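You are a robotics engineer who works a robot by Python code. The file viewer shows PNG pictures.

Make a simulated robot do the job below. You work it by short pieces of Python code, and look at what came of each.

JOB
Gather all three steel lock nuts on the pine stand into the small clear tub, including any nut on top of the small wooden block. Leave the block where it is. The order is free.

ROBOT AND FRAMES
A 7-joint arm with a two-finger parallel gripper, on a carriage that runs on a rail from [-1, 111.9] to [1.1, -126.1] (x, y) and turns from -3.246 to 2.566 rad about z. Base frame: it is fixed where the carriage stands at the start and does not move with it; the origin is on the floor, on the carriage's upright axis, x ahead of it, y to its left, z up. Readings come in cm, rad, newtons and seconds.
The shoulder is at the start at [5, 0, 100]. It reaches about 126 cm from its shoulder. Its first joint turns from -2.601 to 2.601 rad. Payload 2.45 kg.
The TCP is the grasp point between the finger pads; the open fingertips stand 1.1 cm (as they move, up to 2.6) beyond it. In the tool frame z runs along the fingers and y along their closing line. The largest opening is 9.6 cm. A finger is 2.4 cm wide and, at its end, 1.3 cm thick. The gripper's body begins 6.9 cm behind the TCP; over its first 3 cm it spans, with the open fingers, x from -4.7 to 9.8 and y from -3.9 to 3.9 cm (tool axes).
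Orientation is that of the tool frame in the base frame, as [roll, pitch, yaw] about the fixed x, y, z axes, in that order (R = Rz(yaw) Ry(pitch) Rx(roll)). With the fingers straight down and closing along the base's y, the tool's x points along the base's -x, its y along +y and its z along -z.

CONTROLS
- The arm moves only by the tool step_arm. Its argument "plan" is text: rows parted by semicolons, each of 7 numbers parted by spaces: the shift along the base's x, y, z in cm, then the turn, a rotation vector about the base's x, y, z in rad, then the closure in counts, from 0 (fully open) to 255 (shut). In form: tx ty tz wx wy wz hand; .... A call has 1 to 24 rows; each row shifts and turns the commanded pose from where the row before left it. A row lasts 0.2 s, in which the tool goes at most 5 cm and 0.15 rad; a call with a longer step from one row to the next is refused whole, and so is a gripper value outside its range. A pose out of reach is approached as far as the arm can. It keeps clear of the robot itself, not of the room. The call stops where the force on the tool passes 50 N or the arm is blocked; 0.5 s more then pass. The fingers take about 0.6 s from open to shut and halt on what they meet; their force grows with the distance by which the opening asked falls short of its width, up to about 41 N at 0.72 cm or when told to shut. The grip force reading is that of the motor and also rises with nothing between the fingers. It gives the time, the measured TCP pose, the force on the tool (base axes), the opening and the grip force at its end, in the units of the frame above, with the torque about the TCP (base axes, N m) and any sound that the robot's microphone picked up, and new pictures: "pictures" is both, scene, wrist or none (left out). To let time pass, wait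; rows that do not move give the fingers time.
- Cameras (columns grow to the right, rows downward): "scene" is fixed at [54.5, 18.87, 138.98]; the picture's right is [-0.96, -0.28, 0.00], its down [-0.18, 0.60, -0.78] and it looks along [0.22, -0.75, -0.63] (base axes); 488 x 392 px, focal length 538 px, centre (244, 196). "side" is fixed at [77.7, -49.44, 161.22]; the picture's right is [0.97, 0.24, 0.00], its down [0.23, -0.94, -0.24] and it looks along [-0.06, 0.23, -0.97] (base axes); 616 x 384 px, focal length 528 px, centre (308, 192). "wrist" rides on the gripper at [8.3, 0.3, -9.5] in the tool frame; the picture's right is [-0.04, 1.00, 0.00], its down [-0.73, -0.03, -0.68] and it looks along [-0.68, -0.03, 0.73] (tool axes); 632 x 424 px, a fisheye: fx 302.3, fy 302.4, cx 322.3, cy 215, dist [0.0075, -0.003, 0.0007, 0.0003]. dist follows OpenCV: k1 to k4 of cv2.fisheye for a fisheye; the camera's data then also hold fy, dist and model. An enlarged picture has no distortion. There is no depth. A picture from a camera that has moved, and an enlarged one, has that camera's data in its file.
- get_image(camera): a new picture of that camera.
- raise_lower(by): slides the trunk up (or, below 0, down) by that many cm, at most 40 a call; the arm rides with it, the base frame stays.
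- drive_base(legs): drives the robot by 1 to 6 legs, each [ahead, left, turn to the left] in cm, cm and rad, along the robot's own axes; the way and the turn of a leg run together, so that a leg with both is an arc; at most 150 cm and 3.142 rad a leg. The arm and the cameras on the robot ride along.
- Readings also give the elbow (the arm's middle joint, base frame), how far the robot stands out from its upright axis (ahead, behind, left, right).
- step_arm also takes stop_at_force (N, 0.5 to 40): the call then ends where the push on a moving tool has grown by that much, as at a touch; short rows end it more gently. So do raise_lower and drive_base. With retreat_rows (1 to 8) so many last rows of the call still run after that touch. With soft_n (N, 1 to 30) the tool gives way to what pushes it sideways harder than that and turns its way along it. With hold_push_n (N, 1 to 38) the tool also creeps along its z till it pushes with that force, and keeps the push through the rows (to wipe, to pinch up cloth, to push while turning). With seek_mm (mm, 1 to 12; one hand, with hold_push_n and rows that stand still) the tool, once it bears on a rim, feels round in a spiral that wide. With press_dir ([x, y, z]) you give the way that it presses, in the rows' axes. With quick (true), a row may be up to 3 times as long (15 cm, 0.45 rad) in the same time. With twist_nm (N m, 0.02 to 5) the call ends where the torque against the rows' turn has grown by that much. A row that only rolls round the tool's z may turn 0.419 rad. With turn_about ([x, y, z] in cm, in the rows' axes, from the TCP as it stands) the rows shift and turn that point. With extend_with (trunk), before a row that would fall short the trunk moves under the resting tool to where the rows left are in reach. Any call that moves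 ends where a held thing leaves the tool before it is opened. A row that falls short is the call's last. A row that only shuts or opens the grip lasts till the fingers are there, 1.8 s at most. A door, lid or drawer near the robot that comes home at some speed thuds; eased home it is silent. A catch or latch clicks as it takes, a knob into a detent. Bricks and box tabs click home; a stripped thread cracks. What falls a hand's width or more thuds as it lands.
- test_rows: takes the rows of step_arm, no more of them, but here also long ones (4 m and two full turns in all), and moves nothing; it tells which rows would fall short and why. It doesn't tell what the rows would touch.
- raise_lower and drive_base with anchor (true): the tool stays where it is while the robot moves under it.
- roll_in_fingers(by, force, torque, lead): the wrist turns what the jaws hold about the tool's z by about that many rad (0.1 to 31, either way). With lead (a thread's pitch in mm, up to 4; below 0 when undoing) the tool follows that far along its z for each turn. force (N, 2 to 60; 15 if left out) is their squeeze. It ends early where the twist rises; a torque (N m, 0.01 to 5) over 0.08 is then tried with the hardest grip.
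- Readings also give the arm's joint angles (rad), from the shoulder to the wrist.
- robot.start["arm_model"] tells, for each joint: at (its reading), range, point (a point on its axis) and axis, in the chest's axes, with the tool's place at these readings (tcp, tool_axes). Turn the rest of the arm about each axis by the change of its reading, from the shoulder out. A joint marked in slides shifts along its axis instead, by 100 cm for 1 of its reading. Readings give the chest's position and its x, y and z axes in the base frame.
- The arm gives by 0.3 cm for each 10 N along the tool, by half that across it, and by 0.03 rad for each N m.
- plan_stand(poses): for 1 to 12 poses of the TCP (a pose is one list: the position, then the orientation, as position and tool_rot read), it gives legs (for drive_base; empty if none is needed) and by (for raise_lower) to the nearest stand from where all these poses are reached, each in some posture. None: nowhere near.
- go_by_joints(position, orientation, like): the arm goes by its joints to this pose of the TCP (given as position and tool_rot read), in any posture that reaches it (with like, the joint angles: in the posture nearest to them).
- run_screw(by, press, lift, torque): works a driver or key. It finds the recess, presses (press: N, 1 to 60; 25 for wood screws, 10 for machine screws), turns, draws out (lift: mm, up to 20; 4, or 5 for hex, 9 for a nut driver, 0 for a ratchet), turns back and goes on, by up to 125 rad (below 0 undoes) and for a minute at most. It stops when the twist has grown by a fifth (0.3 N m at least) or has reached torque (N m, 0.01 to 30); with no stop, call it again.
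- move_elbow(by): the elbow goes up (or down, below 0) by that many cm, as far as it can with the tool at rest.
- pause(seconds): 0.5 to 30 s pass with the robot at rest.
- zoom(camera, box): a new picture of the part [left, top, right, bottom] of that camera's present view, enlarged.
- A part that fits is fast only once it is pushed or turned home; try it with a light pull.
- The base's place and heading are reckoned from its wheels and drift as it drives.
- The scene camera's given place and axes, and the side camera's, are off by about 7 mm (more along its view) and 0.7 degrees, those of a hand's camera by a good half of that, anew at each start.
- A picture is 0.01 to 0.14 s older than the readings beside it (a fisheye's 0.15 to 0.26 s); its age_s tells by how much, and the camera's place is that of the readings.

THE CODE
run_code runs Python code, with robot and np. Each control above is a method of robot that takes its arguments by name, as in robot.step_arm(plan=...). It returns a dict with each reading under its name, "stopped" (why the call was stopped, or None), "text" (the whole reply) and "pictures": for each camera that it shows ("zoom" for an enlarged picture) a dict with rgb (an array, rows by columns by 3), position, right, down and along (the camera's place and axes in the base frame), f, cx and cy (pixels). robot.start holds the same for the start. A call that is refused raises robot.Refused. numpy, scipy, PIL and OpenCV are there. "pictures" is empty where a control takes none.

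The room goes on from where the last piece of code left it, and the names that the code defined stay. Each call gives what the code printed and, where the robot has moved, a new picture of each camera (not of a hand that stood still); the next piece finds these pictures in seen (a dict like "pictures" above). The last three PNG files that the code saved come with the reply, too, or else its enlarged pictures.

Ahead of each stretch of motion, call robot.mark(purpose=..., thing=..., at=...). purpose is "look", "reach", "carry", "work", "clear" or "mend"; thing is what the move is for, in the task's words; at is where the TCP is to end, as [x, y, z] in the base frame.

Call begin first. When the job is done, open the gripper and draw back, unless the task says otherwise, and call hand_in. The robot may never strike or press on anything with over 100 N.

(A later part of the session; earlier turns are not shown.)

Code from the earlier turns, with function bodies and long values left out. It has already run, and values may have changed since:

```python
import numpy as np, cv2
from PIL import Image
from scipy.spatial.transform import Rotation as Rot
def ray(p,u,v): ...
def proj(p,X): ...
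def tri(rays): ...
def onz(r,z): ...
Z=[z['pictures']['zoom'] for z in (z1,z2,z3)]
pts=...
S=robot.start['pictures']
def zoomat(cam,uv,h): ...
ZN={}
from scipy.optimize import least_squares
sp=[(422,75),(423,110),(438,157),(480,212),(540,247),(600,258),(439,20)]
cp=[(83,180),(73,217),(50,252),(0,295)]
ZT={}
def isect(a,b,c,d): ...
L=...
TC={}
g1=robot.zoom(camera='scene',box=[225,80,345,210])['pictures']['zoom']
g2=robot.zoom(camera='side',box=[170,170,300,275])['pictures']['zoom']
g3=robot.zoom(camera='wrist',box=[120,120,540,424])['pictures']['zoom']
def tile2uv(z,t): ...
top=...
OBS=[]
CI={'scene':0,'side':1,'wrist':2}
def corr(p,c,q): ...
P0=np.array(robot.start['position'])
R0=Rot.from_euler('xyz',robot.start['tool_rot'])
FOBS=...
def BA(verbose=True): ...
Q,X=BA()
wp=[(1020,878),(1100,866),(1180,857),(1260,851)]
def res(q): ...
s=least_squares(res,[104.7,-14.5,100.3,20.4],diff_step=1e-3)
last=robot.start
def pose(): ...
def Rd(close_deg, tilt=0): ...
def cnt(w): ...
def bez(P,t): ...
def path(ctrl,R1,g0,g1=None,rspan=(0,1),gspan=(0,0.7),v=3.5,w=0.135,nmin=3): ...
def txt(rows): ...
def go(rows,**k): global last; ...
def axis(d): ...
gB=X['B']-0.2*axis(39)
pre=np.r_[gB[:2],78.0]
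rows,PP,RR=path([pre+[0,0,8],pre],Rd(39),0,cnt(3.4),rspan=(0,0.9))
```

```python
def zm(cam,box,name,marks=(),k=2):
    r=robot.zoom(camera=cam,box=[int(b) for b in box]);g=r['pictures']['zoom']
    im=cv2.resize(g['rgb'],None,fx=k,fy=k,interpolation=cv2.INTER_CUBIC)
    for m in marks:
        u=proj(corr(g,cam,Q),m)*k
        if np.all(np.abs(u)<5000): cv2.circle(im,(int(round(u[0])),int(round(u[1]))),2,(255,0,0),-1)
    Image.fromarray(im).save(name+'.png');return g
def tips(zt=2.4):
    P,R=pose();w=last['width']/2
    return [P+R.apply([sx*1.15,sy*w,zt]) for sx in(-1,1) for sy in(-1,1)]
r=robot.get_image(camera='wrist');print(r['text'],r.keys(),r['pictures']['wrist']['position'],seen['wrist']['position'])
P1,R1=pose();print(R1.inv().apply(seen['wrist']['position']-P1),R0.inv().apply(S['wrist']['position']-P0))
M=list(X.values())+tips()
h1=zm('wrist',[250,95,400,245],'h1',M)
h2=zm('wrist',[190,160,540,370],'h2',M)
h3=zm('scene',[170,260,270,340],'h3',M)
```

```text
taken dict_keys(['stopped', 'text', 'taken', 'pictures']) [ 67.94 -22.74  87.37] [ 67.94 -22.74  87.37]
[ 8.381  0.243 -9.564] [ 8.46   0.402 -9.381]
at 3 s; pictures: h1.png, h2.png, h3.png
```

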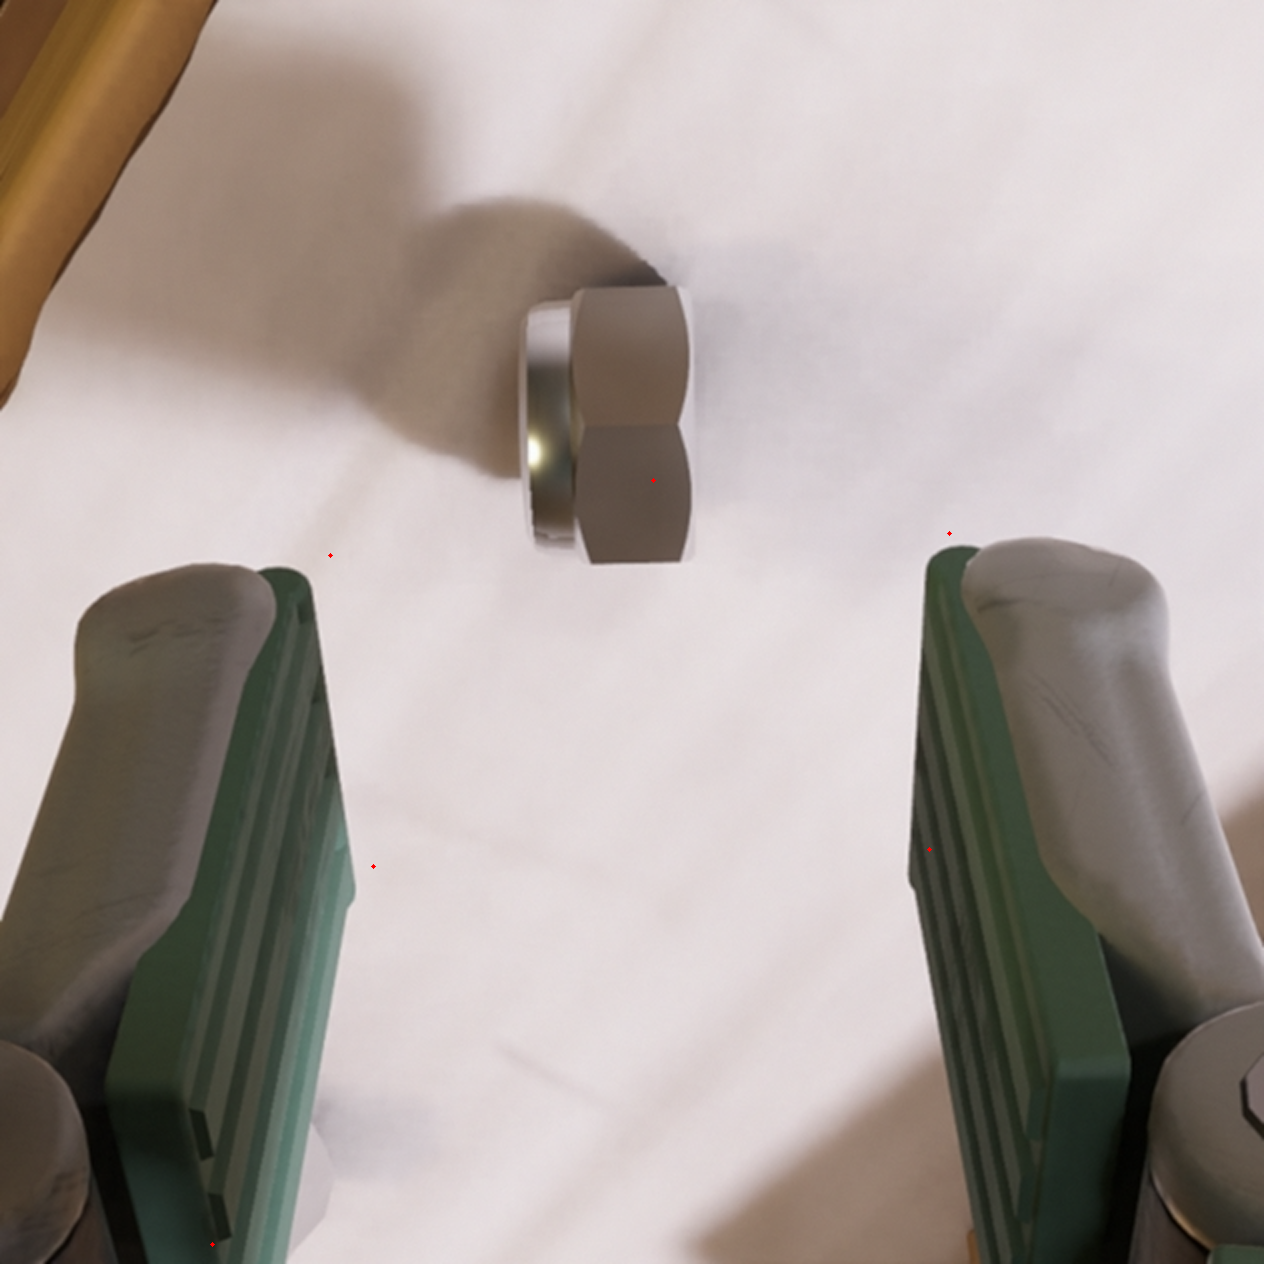

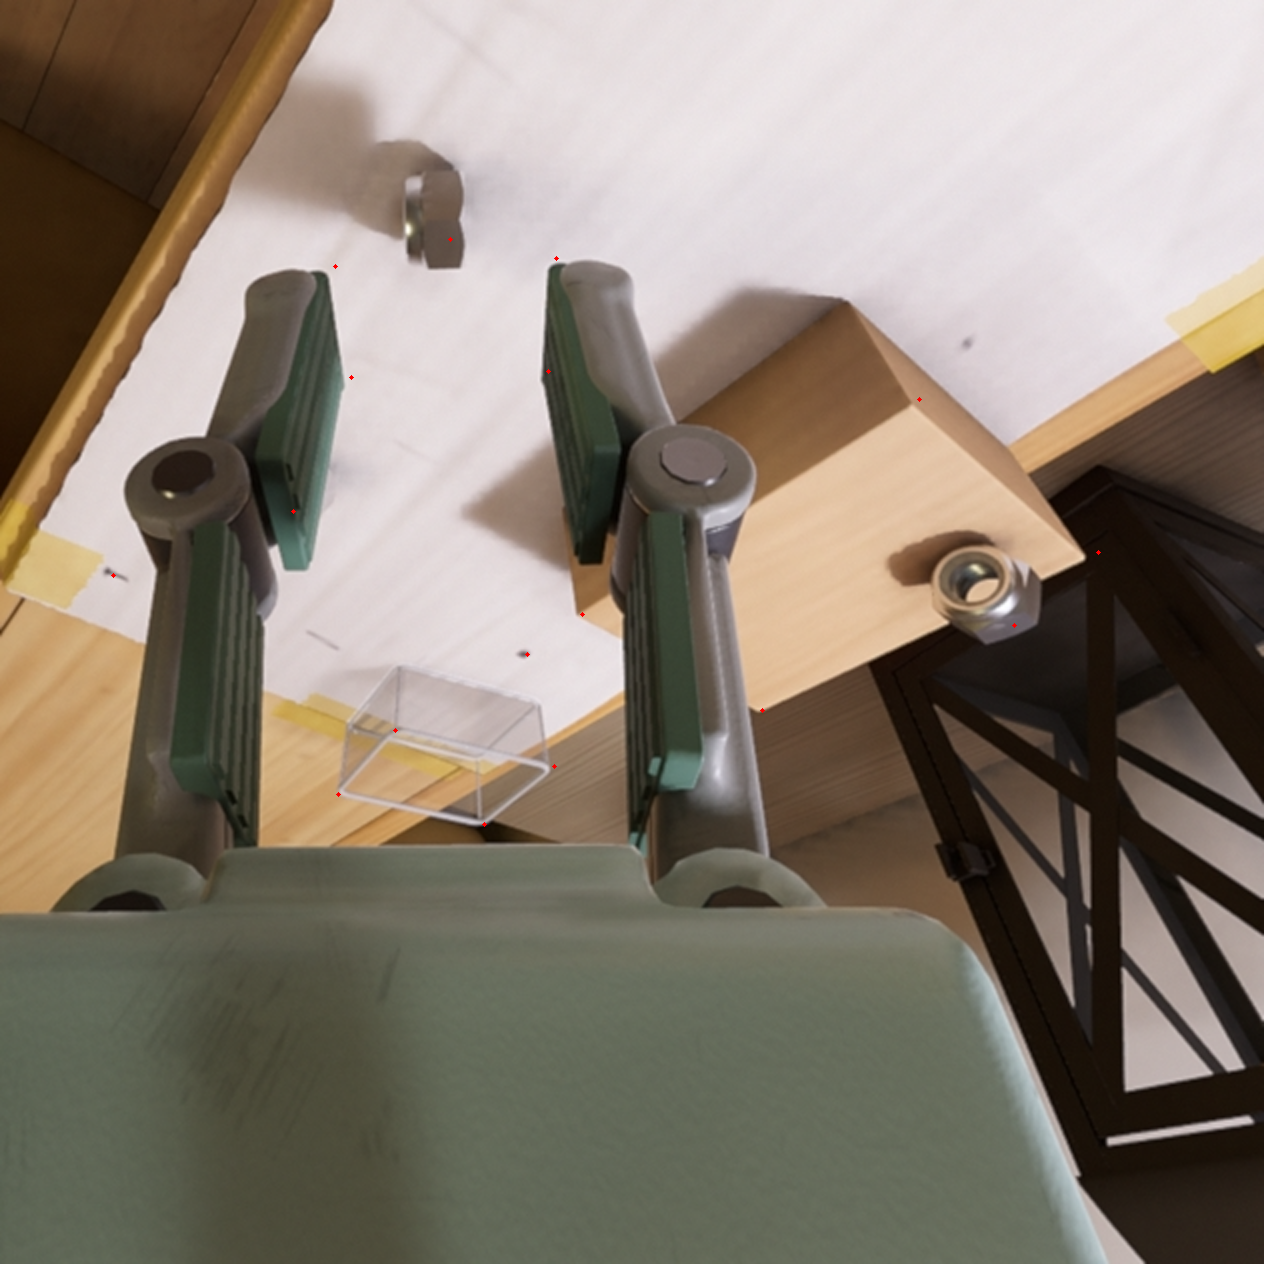

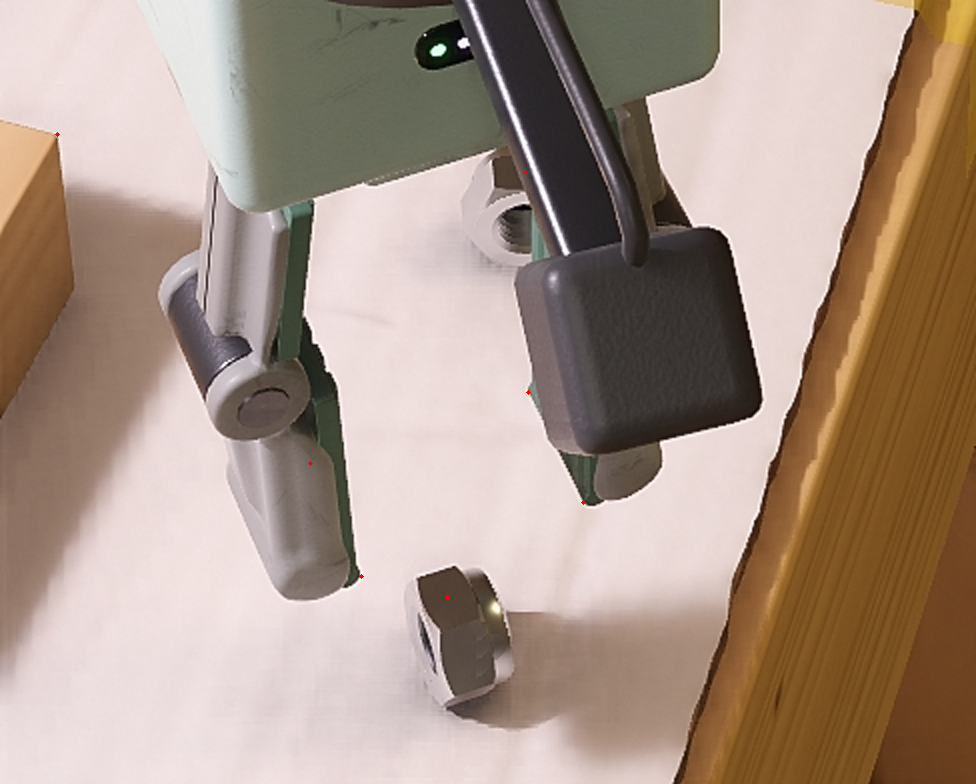

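```python
def camR(p): return Rot.from_matrix(np.array([p['right'],p['down'],p['along']]).T)
print((R0.inv()*camR(S['wrist'])).as_rotvec(),(R1.inv()*camR(h1)).as_rotvec(), ((R0.inv()*camR(S['wrist'])).inv()*(R1.inv()*camR(h1))).as_rotvec())
AM=robot.start['arm_model']
def fk(r):
    q=np.array(r['joint angles'])-AM['at'];p=np.array(AM['tcp'],float)
    for i in range(6,-1,-1):
        a=np.array(AM['axis'][i]);o=np.array(AM['point'][i])
        p=p+100*q[i]*a if AM['slides'][i] else o+Rot.from_rotvec(a*q[i]).apply(p-o)
    return p
print(fk(robot.start),fk(last))
VIEWS={}
def vkey(p): return tuple(np.round(p['position'],2))
def addview(p):
    VIEWS[vkey(p)]=(*pose(),np.array(p['position']))
VIEWS[vkey(g3)]=(P0,R0,np.array(g3['position']));addview(h1)
MNT=np.array([8.35,0.3,-9.5])
def corr(p,c,q,dv=None):
    e=q[6*CI[c]:6*CI[c]+6];M=np.array([p['right'],p['down'],p['along']]).T;pos=np.array(p['position'])
    if c=='wrist':
        if vkey(p) not in VIEWS: addview(p)
        P,R,_=VIEWS[vkey(p)];pos=P+R.apply(MNT)
        if dv is not None:
            d=Rot.from_rotvec(dv[3:]);pos=P+dv[:3]+(d*R).apply(MNT);M=d.as_matrix()@M
    M2=M@Rot.from_rotvec(e[3:]).as_matrix();o=dict(p)
    o.update(position=pos+M@e[:3],right=M2[:,0],down=M2[:,1],along=M2[:,2]);return o
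def BA(verbose=True):
    names=sorted({o[0] for o in OBS});X0=[tri([ray(o[2],*o[3]) for o in OBS if o[0]==n])[0] for n in names]
    vk=sorted({vkey(o[2]) for o in OBS if o[1]=='wrist'});nv=len(vk);n0=22+6*nv
    def f(q):
        X=dict(zip(names,q[n0:].reshape(-1,3)));D=dict(zip(vk,q[22:n0].reshape(-1,6)));r=[]
        for n,c,p,uv,s in OBS: r+=list((proj(corr(p,c,q,D[vkey(p)] if c=='wrist' else None),X[n])-uv)/p['f']/s)
        for c,p,uv,P,R,sx,y,zi in FOBS: r+=list((proj(corr(p,c,q),P+R.apply([sx*q[18],y,q[19+zi]]))-uv)/p['f']/(0.003 if c=='wrist' else 0.001))
        for c,i in CI.items():
            k=0.55 if c=='wrist' else 1
            r+=list(q[6*i:6*i+3]/(k*np.array([.45,.45,.8])))+list(q[6*i+3:6*i+6]/(k*0.008))
        for d in D.values(): r+=list(d[:3]/0.06)+list(d[3:]/0.002)
        r+=[(q[18]-1.1)/0.1,(q[19]-1.05)/0.1,(q[20]-2.4)/0.15,(q[21]-2.55)/0.07]
        r+=[(X['dot'][2]-X['tee'][2])/0.05]+[(X[f'blk{i}'][2]-X['blk1'][2])/0.05 for i in(2,3,4)]+[(X['A'][2]-X['B'][2])/0.03]
        return np.array(r)
    s=least_squares(f,np.r_[np.zeros(18),1.1,1.1,2.4,2.55,np.zeros(6*nv),np.ravel(X0)],loss='soft_l1',f_scale=2)
    C=np.sqrt(np.diag(np.linalg.inv(s.jac.T@s.jac)))
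    X=dict(zip(names,s.x[n0:].reshape(-1,3)))
    if verbose:
        print('rms',np.sqrt(np.mean(s.fun**2)),'max',np.abs(s.fun).max(),np.abs(s.fun).argmax());print(s.x[:18].reshape(3,6),s.x[18:22]);print(s.x[22:n0].reshape(-1,6))
        for n,c in zip(names,C[n0:].reshape(-1,3)):print(n,X[n],c)
    return s.x,X
def ob(n,c,p,u,v,s): OBS.append((n,c,p,np.array([u,v])/2,s))
ob('B','wrist',h1,634,494,0.001)
for n,u,v in[('blk1',577,614),('blk2',911,403),('blk3',1087,557),('dot',523,654),('tee',113,574),('T0',550,768),('T2',337,792),('T1',481,825),('T3',391,731)]: ob(n,'wrist',h2,u,v,0.002)
FOBS+=[('wrist',h1,np.array([311,570])/2,P1,R1,1,-1.775,1),('wrist',h1,np.array([357,892])/2,P1,R1,-1,-1.775,1),
 ('wrist',h1,np.array([927,549])/2,P1,R1,1,1.775,1),('wrist',h1,np.array([908,878])/2,P1,R1,-1,1.775,1),
 ('scene',h3,np.array([359,582])/2,P1,R1,1,1.775,1),('scene',h3,np.array([586,505])/2,P1,R1,1,-1.775,1)]
Q,X=BA()
```

```text
[-0.575 -0.599  1.528] [-0.577 -0.598  1.528] [0.    0.002 0.001]
[ 65.851 -38.07   -3.24 ] [ 72.946 -29.442 -22.163]
rms 0.46827896317465384 max 1.5161581669650084 98
[[-0.057  0.098  0.452 -0.006 -0.001 -0.003]
 [-0.026 -0.295 -0.57   0.001 -0.002 -0.004]
 [ 0.017 -0.248  0.124  0.001 -0.006 -0.003]] [1.18  0.996 2.459 2.55 ]
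[[-0.006 -0.027 -0.016 -0.001  0.001 -0.001]
 [ 0.002 -0.025  0.061 -0.001  0.     0.   ]]
A [ 74.656 -38.199  72.478] [0.063 0.084 0.139]
B [ 73.083 -29.456  72.489] [0.055 0.067 0.138]
C [ 87.501 -27.895  76.265] [0.09  0.082 0.143]
T0 [ 88.536 -43.587  73.211] [0.097 0.11  0.151]
T1 [ 89.616 -48.872  73.21 ] [0.107 0.125 0.157]
T2 [ 83.626 -50.105  73.178] [0.093 0.121 0.152]
T3 [ 82.514 -44.789  73.257] [0.083 0.106 0.145]
blk1 [ 81.754 -35.202  74.292] [0.084 0.089 0.14 ]
blk2 [ 82.064 -25.865  74.291] [0.088 0.07  0.141]
blk3 [ 89.675 -26.086  74.328] [0.11  0.083 0.144]
blk4 [ 89.356 -35.537  74.289] [0.11  0.104 0.146]
dot [ 85.957 -41.789  70.495] [0.1   0.111 0.155]
tee [ 72.524 -46.327  70.485] [0.073 0.113 0.152]
at 3 s; pictures: none, as the robot has not moved
```

```python
gB=X['B']-0.16*axis(39);tgt=np.r_[gB[:2],73.72]
rows,PP,RR=path([tgt],Rd(39),cnt(3.4),v=1.8)
rows+=[[0,0,0,0,0,0,cnt(3.4)],[0,0,0,0,0,0,255]]
robot.mark(purpose='reach',thing='steel lock nut on the stand',at=[float(x) for x in tgt])
go(rows);print(tgt)
M=list(X.values())+tips(2.55)
i1=zm('wrist',[250,115,400,265],'i1',M)
i3=zm('scene',[180,280,260,344],'i3',M)
```

```text
time: 4.5
position: [72.85, -29.51, 73.77]
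tool_rot: [3.136, 0.004, 2.254]
wrist_force: [0.2, -0.4, -0.9]
mean force: [0.18, -0.18, 0.1]
wrist_torque: [0.0, 0.01, -0.03]
width: 1.21
grasp_force: 40.8
joint angles: [0.412, 1.51, 0.11, 0.171, 0.003, -1.504, 0.476]
elbow: [63.76, -25.74, 95.84]
joints allow a turn about the tool's z of: [2.443, -3.491]
trunk travel left (down, up): [-50.5, 20.5]
robot x, y, heading: [-0.04, 0.09, 0.001]
stands out: [77.7, 26.7, 133.0, 147.2]
chest position: [-0.16, 0.04, 100.03]
chest axes: [[1.0, 0.0, 0.0], [0.0, 1.0, 0.0], [0.0, 0.0, 1.0]]
[ 72.959 -29.557  73.72 ]
at 5 s; pictures: scene, wrist, side, i1.png, i3.png
```

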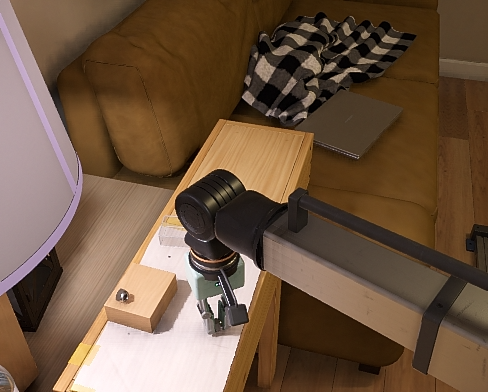

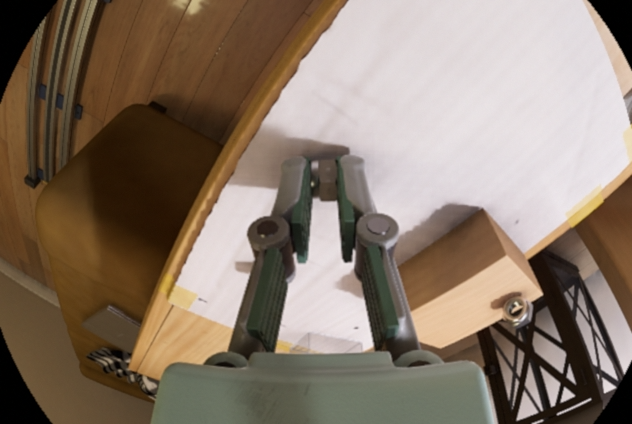

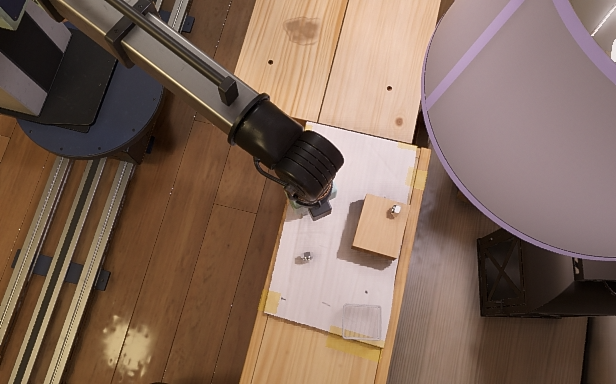

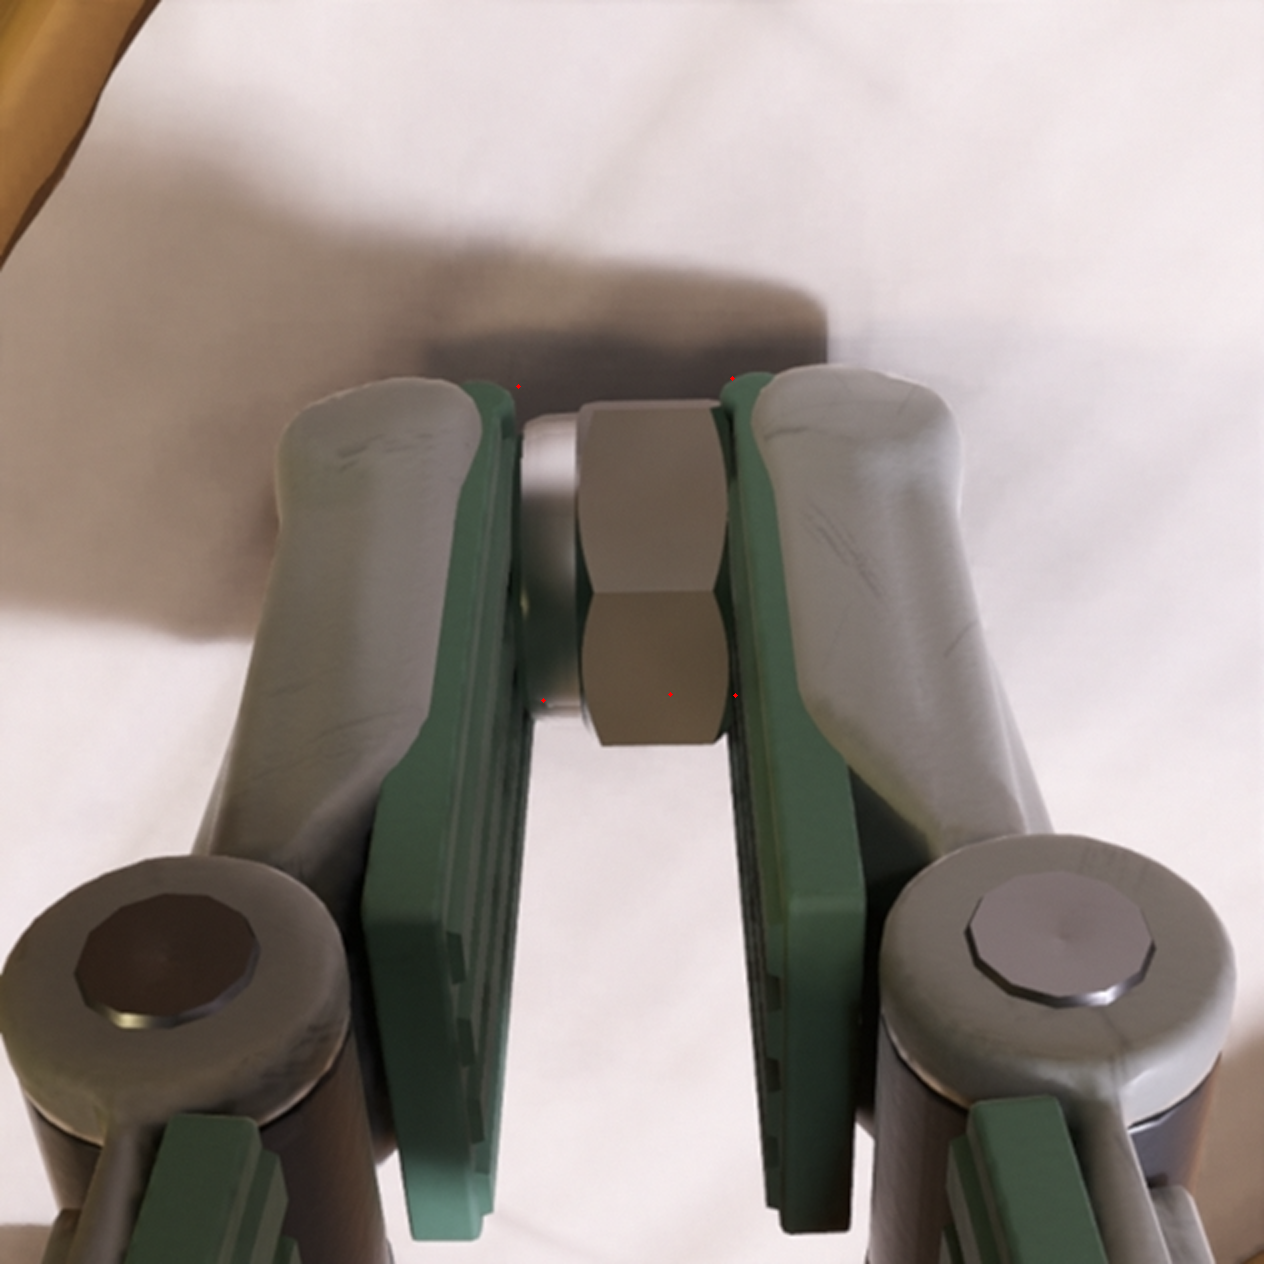

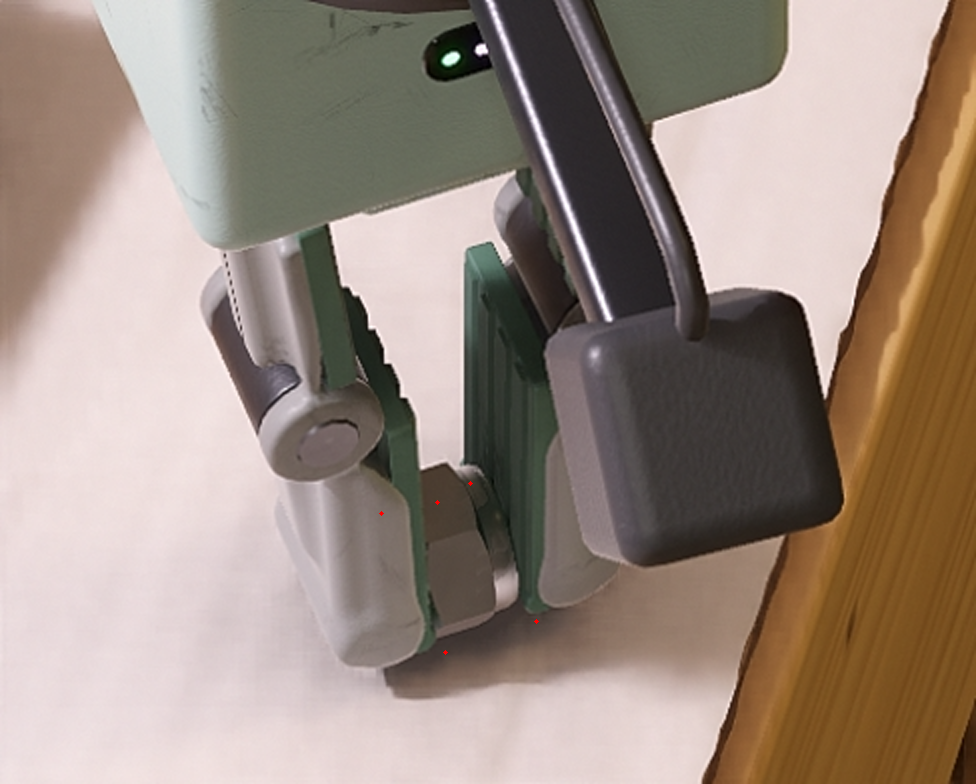

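```python
def tubframe():
    T=[X[f'T{i}'] for i in range(4)];c=np.mean(T,0);u=(T[0]+T[1]-T[2]-T[3])/2;v=(T[0]+T[3]-T[1]-T[2])/2
    a=(np.degrees(np.arctan2(u[1],u[0]))+np.degrees(np.arctan2(v[1],v[0]))-90)/2
    return c,a,np.linalg.norm(u),np.linalg.norm(v)
tc,ta,lu,lv=tubframe();print(tc,ta,lu,lv)
def tub(u,v,z): return np.r_[(tc+u*axis(ta)+v*axis(ta+90))[:2],z]
p,_=pose();e=tub(0.5,1.15,77.2)
rows,PP,RR=path([p+[0,0,8.5],e+[0,0,5],e],Rd(ta),255,rspan=(0.15,0.85),v=3.3)
print(PP)
robot.mark(purpose='carry',thing='steel lock nut into the clear tub',at=[float(x) for x in tub(0.5,1.15,74.1)])
go(rows);print(e)
M=list(X.values())+tips(2.55)
j1=zm('wrist',[230,70,420,260],'j1',M)
j3=zm('scene',[139,190,219,254],'j3',M)
j2=zm('side',[320,290,420,352],'j2',M)
```

```text
[ 86.073 -46.838  73.214] 11.573238071934732 6.128113201877634 5.412917596271917
[[ 72.85  -29.51   73.77 ]
 [ 72.936 -29.613  74.911]
 [ 73.738 -30.571  77.147]
 [ 75.395 -32.549  78.949]
 [ 77.311 -34.838  79.986]
 [ 79.314 -37.23   80.509]
 [ 81.344 -39.655  80.615]
 [ 83.364 -42.066  80.287]
 [ 85.289 -44.366  79.31 ]
 [ 86.219 -45.476  77.965]
 [ 86.332 -45.611  77.2  ]]
time: 6.9
position: [86.34, -45.79, 77.31]
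tool_rot: [-3.14, 0.002, 1.772]
wrist_force: [0.3, 0.0, 0.1]
wrist_torque: [-0.01, 0.01, 0.0]
width: 1.21
grasp_force: 40.5
joint angles: [0.511, 1.559, 0.208, 0.265, -0.002, -1.559, 0.859]
elbow: [77.48, -40.8, 99.27]
joints allow a turn about the tool's z of: [2.094, -3.84]
trunk travel left (down, up): [-50.5, 20.5]
robot x, y, heading: [-0.04, 0.09, 0.001]
stands out: [91.4, 26.7, 133.0, 147.2]
chest position: [-0.16, 0.04, 100.03]
chest axes: [[1.0, 0.0, 0.0], [0.0, 1.0, 0.0], [0.0, 0.0, 1.0]]
[ 86.332 -45.611  77.2  ]
at 7 s; pictures: scene, wrist, side, j1.png, j3.png, j2.png
```

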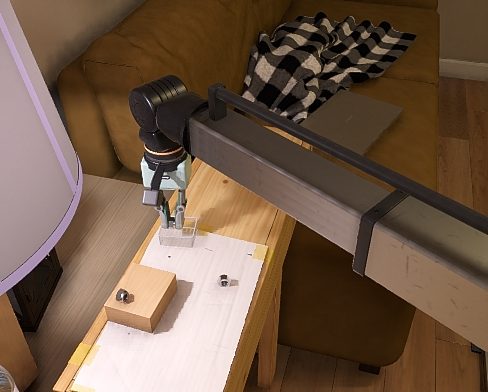

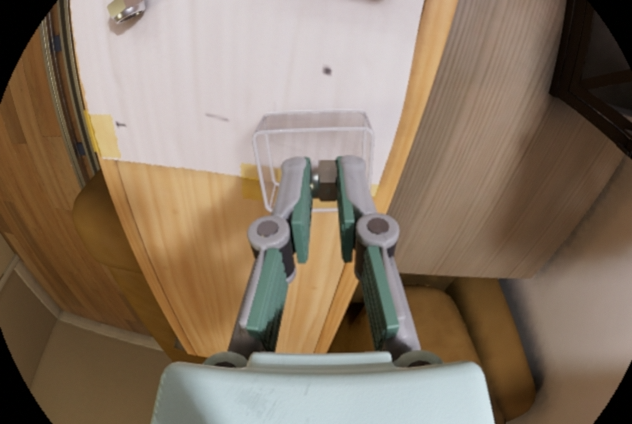

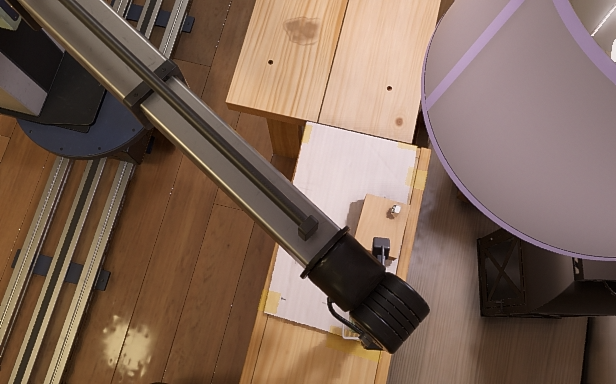

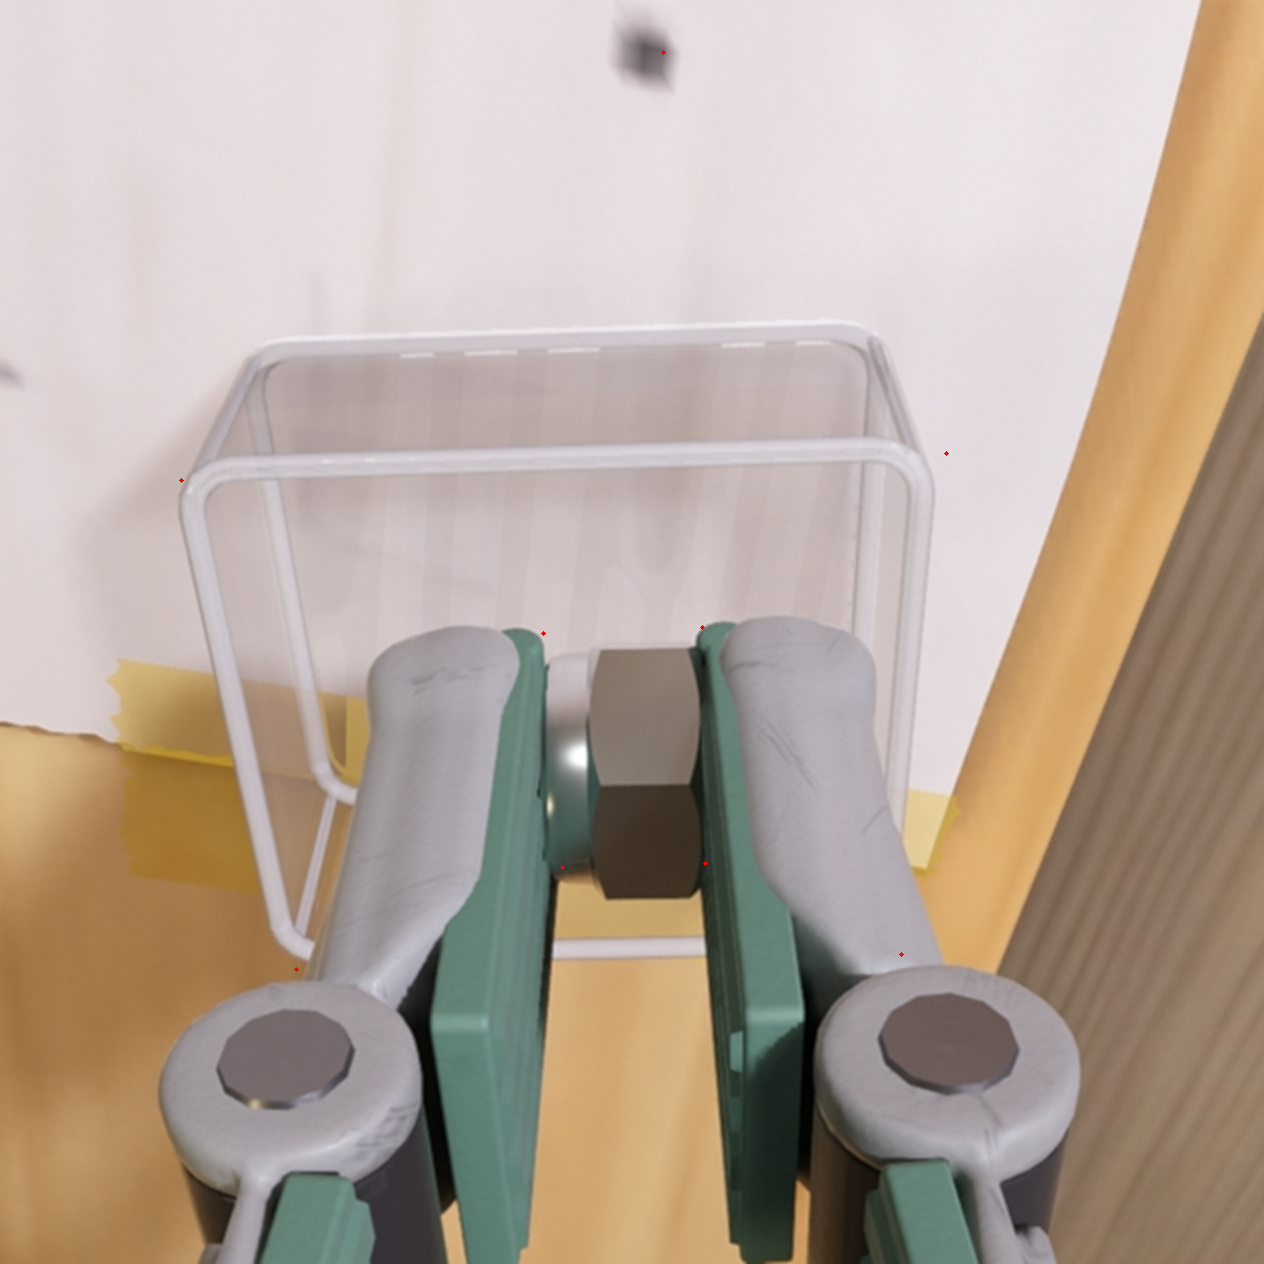

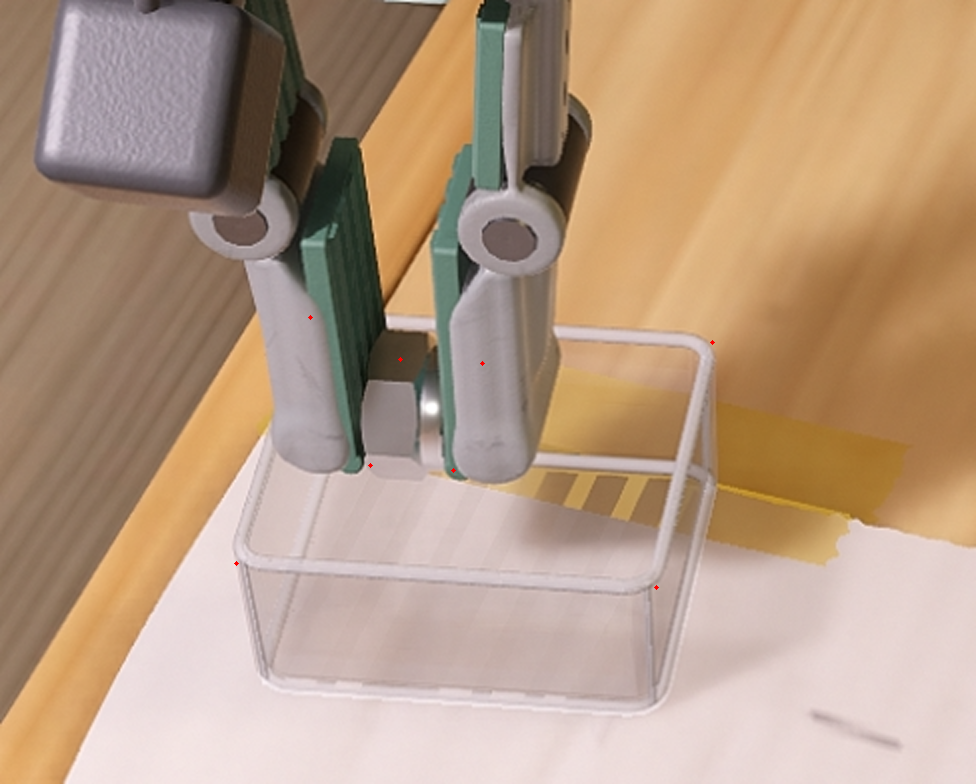

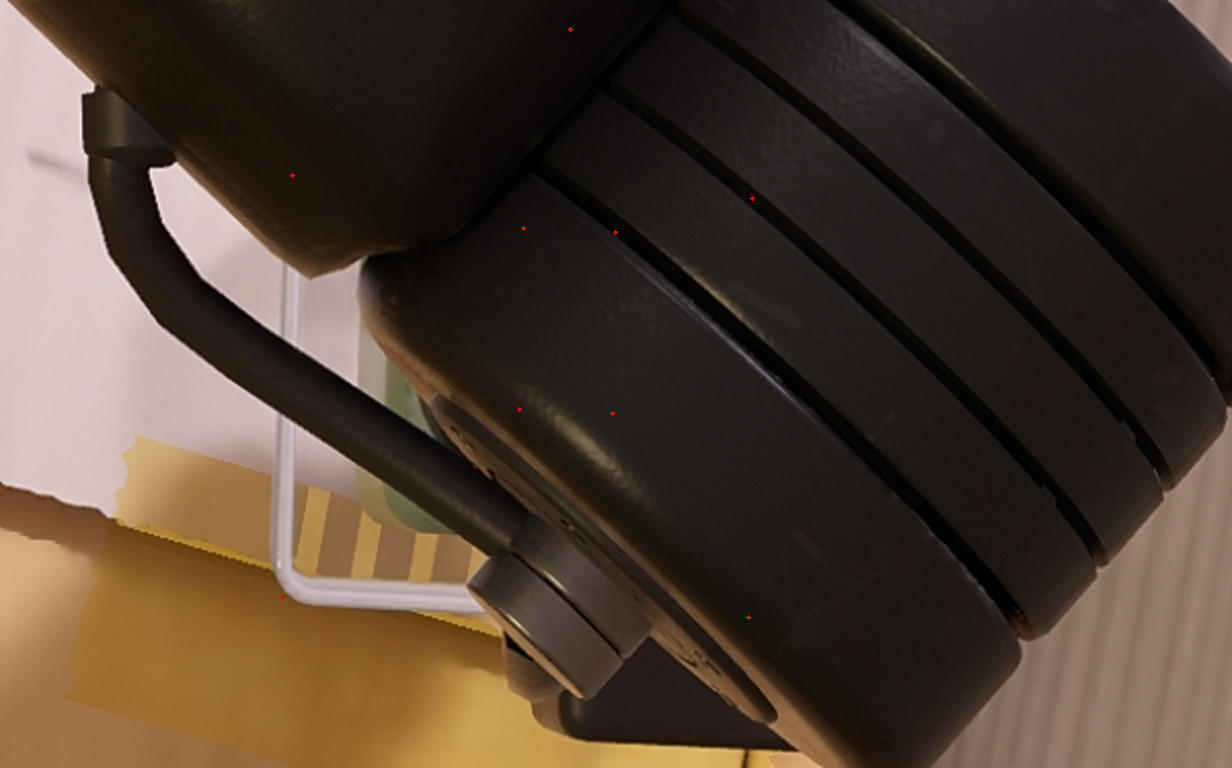

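```python
P3,R3=pose()
near=((240,467),(870,450));rt=((920,500),(897,790));lf=((193,520),(280,920));far=((560,949),(700,946))
for n,uv in[('T0',isect(*near,*rt)),('T3',isect(*near,*lf)),('T2',isect(*far,*lf)),('T1',isect(*far,*rt)),('dot',(646,55))]: ob(n,'wrist',j1,*uv,0.0012)
FOBS+=[('wrist',j1,np.array([543,630])/2,P3,R3,1,-.605,2),('wrist',j1,np.array([699,624])/2,P3,R3,1,.605,2),
 ('scene',j3,np.array([364,472])/2,P3,R3,1,.605,2),('scene',j3,np.array([448,478])/2,P3,R3,1,-.605,2)]
def BA(verbose=True):
    global DV
    names=sorted({o[0] for o in OBS});X0=[tri([ray(o[2],*o[3]) for o in OBS if o[0]==n])[0] for n in names]
    vk=sorted({vkey(o[2]) for o in OBS if o[1]=='wrist'});nv=len(vk);n0=22+6*nv
    byP={tuple(VIEWS[k][0]):k for k in vk}
    def f(q):
        X=dict(zip(names,q[n0:].reshape(-1,3)));D=dict(zip(vk,q[22:n0].reshape(-1,6)));r=[]
        for n,c,p,uv,s in OBS: r+=list((proj(corr(p,c,q,D[vkey(p)] if c=='wrist' else None),X[n])-uv)/p['f']/s)
        for c,p,uv,P,R,sx,y,zi in FOBS:
            d=0 if c=='wrist' else D[byP[tuple(P)]][:3]
            r+=list((proj(corr(p,c,q),P+d+R.apply([sx*q[18],y,q[19+zi]]))-uv)/p['f']/(0.003 if c=='wrist' else 0.0007))
        for c,i in CI.items():
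            k=0.55 if c=='wrist' else 1
            r+=list(q[6*i:6*i+3]/(k*np.array([.45,.45,.8])))+list(q[6*i+3:6*i+6]/(k*0.008))
        for k,d in D.items():
            P,R,cp_=VIEWS[k];r+=list(d[:3]/0.09)+list(d[3:]/0.002)+list((P+d[:3]+R.apply(MNT)-cp_)/0.09)
        r+=[(q[18]-1.17)/0.05,(q[19]-1.05)/0.1,(q[20]-2.4)/0.15,(q[21]-2.55)/0.07]
        r+=[(X['dot'][2]-X['tee'][2])/0.05]+[(X[f'blk{i}'][2]-X['blk1'][2])/0.05 for i in(2,3,4)]+[(X['A'][2]-X['B'][2])/0.03]
        return np.array(r)
    s=least_squares(f,np.r_[np.zeros(18),1.1,1.1,2.4,2.55,np.zeros(6*nv),np.ravel(X0)],loss='soft_l1',f_scale=2)
    C=np.sqrt(np.diag(np.linalg.inv(s.jac.T@s.jac)))
    X=dict(zip(names,s.x[n0:].reshape(-1,3)));DV=dict(zip(vk,s.x[22:n0].reshape(-1,6)))
    if verbose:
        print('rms',np.sqrt(np.mean(s.fun**2)),'max',np.abs(s.fun).max(),np.abs(s.fun).argmax());print(s.x[:18].reshape(3,6),s.x[18:22])
        for k in vk: P,R,cp_=VIEWS[k];print(P,DV[k],cp_-P-R.apply(MNT))
        for n,c in zip(names,C[n0:].reshape(-1,3)):print(n,X[n],c)
    return s.x,X
Q,X=BA();tc,ta,lu,lv=tubframe();print(tc,ta,lu,lv)
Pt=P3+DV[vkey(j1)][:3];print('uv now',(Pt-tc)@axis(ta),(Pt-tc)@axis(ta+90),Pt[2])
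# nut in hand, and the tub's floor outline
n=tri([ray(corr(j1,'wrist',Q,DV[vkey(j1)]),647/2,842/2),ray(corr(j3,'scene',Q),399/2,357/2)]);print(n,R3.inv().apply(n[0]-Pt))
for uv in[(390,360),(820,380),(600,190),(600,583)]:
    x=onz(ray(corr(ZT['side'],'side',Q),uv[0]/2,uv[1]/2),70.7)-tc;print(x@axis(ta),x@axis(ta+90))
```

```text
rms 0.6010395415956732 max 2.1209810768591364 137
[[-0.106  0.018  0.56  -0.007  0.001 -0.002]
 [-0.002 -0.243 -0.476  0.002 -0.002 -0.002]
 [ 0.033 -0.197  0.027  0.001 -0.007 -0.002]] [1.185 0.932 2.429 2.586]
[ 65.99 -38.04  96.8 ] [-0.04   0.017 -0.103 -0.     0.    -0.001] [-0.11   0.102 -0.119]
[ 72.99 -29.41  77.79] [-0.038 -0.025 -0.001 -0.001  0.    -0.001] [-0.063 -0.012  0.064]
[ 86.34 -45.79  77.31] [ 0.004  0.024  0.097 -0.     0.     0.001] [ 0.024 -0.053  0.047]
A [ 74.575 -38.169  72.513] [0.054 0.063 0.11 ]
B [ 73.02  -29.429  72.524] [0.055 0.057 0.11 ]
C [ 87.422 -27.911  76.304] [0.075 0.069 0.117]
T0 [ 88.404 -43.589  73.246] [0.065 0.075 0.119]
T1 [ 89.484 -48.855  73.214] [0.069 0.088 0.119]
T2 [ 83.513 -50.074  73.17 ] [0.06  0.082 0.113]
T3 [ 82.457 -44.77   73.217] [0.056 0.07  0.11 ]
blk1 [ 81.668 -35.186  74.325] [0.07  0.07  0.113]
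blk2 [ 82.    -25.856  74.327] [0.08  0.063 0.115]
blk3 [ 89.597 -26.095  74.365] [0.097 0.072 0.117]
blk4 [ 89.258 -35.542  74.322] [0.091 0.083 0.119]
dot [ 85.835 -41.81   70.527] [0.061 0.068 0.12 ]
tee [ 72.42  -46.282  70.515] [0.062 0.084 0.12 ]
[ 85.964 -46.822  73.212] 11.40186515749727 6.078839208079378 5.3919622832494705
uv now 0.5803049971567019 0.9599386233010461 77.4065920635619
(array([ 86.55 , -45.855,  75.805]), [0.07182078432975553, 0.07182078432974551]) [-0.126  0.187  1.601]
-2.731527862642384 0.1788555401279339
2.8979506560493853 0.17169163100335694
-0.02625337148895914 2.477104783816406
0.07171300120612185 -2.51752250844721
at 7 s; pictures: none, as the robot has not moved
```

```python
e=tub(0.52,1.15,74.08)-DV[vkey(j1)][:3]
p,_=pose()
rows,PP,RR=path([np.r_[e[:2],p[2]-0.8],e],Rd(ta),255,v=1.3)
go(rows,stop_at_force=3);print(e)
if last['stopped'] is None or last['position'][2]<74.4:
    robot.mark(purpose='clear',thing='steel lock nut in the clear tub',at=[float(x) for x in tub(0.5,1.15,78)])
    go([[0,0,0,0,0,0,211]])
j1=zm('wrist',[230,100,420,290],'j1')
j3=zm('scene',[139,190,219,254],'j3',list(X.values()))
```

```text
time: 9.1
position: [86.32, -45.51, 74.2]
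tool_rot: [-3.14, 0.002, 1.772]
wrist_force: [0.1, -0.4, 1.5]
wrist_torque: [-0.01, -0.01, 0.03]
width: 1.21
grasp_force: 40.9
joint angles: [0.51, 1.525, 0.208, 0.265, -0.002, -1.525, 0.86]
elbow: [77.37, -40.82, 96.3]
joints allow a turn about the tool's z of: [2.094, -3.84]
trunk travel left (down, up): [-50.5, 20.5]
robot x, y, heading: [-0.04, 0.09, 0.001]
stands out: [91.4, 26.7, 133.0, 147.2]
chest position: [-0.17, 0.04, 100.02]
chest axes: [[1.0, 0.0, 0.0001], [0.0, 1.0, 0.0], [-0.0001, 0.0, 1.0]]
stopped in row 5: the force on the tool changed by as much as was asked; the commanded pose now lies on the row's line, as far along as the tool got
[ 86.243 -45.616  73.983]
time: 9.9
position: [86.32, -45.51, 74.2]
tool_rot: [-3.14, 0.002, 1.772]
wrist_force: [0.1, -0.5, -0.3]
mean force: [-0.32, -0.08, -0.34]
wrist_torque: [0.01, -0.02, 0.0]
width: 1.64
grasp_force: 0.0
joint angles: [0.51, 1.525, 0.208, 0.265, -0.002, -1.525, 0.86]
elbow: [77.37, -40.82, 96.3]
joints allow a turn about the tool's z of: [2.094, -3.84]
trunk travel left (down, up): [-50.5, 20.5]
robot x, y, heading: [-0.04, 0.09, 0.001]
stands out: [91.4, 26.7, 133.0, 147.2]
chest position: [-0.16, 0.04, 100.02]
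chest axes: [[1.0, 0.0, 0.0], [0.0, 1.0, 0.0], [0.0, 0.0, 1.0]]
at 10 s; pictures: scene, wrist, side, j1.png, j3.png
```

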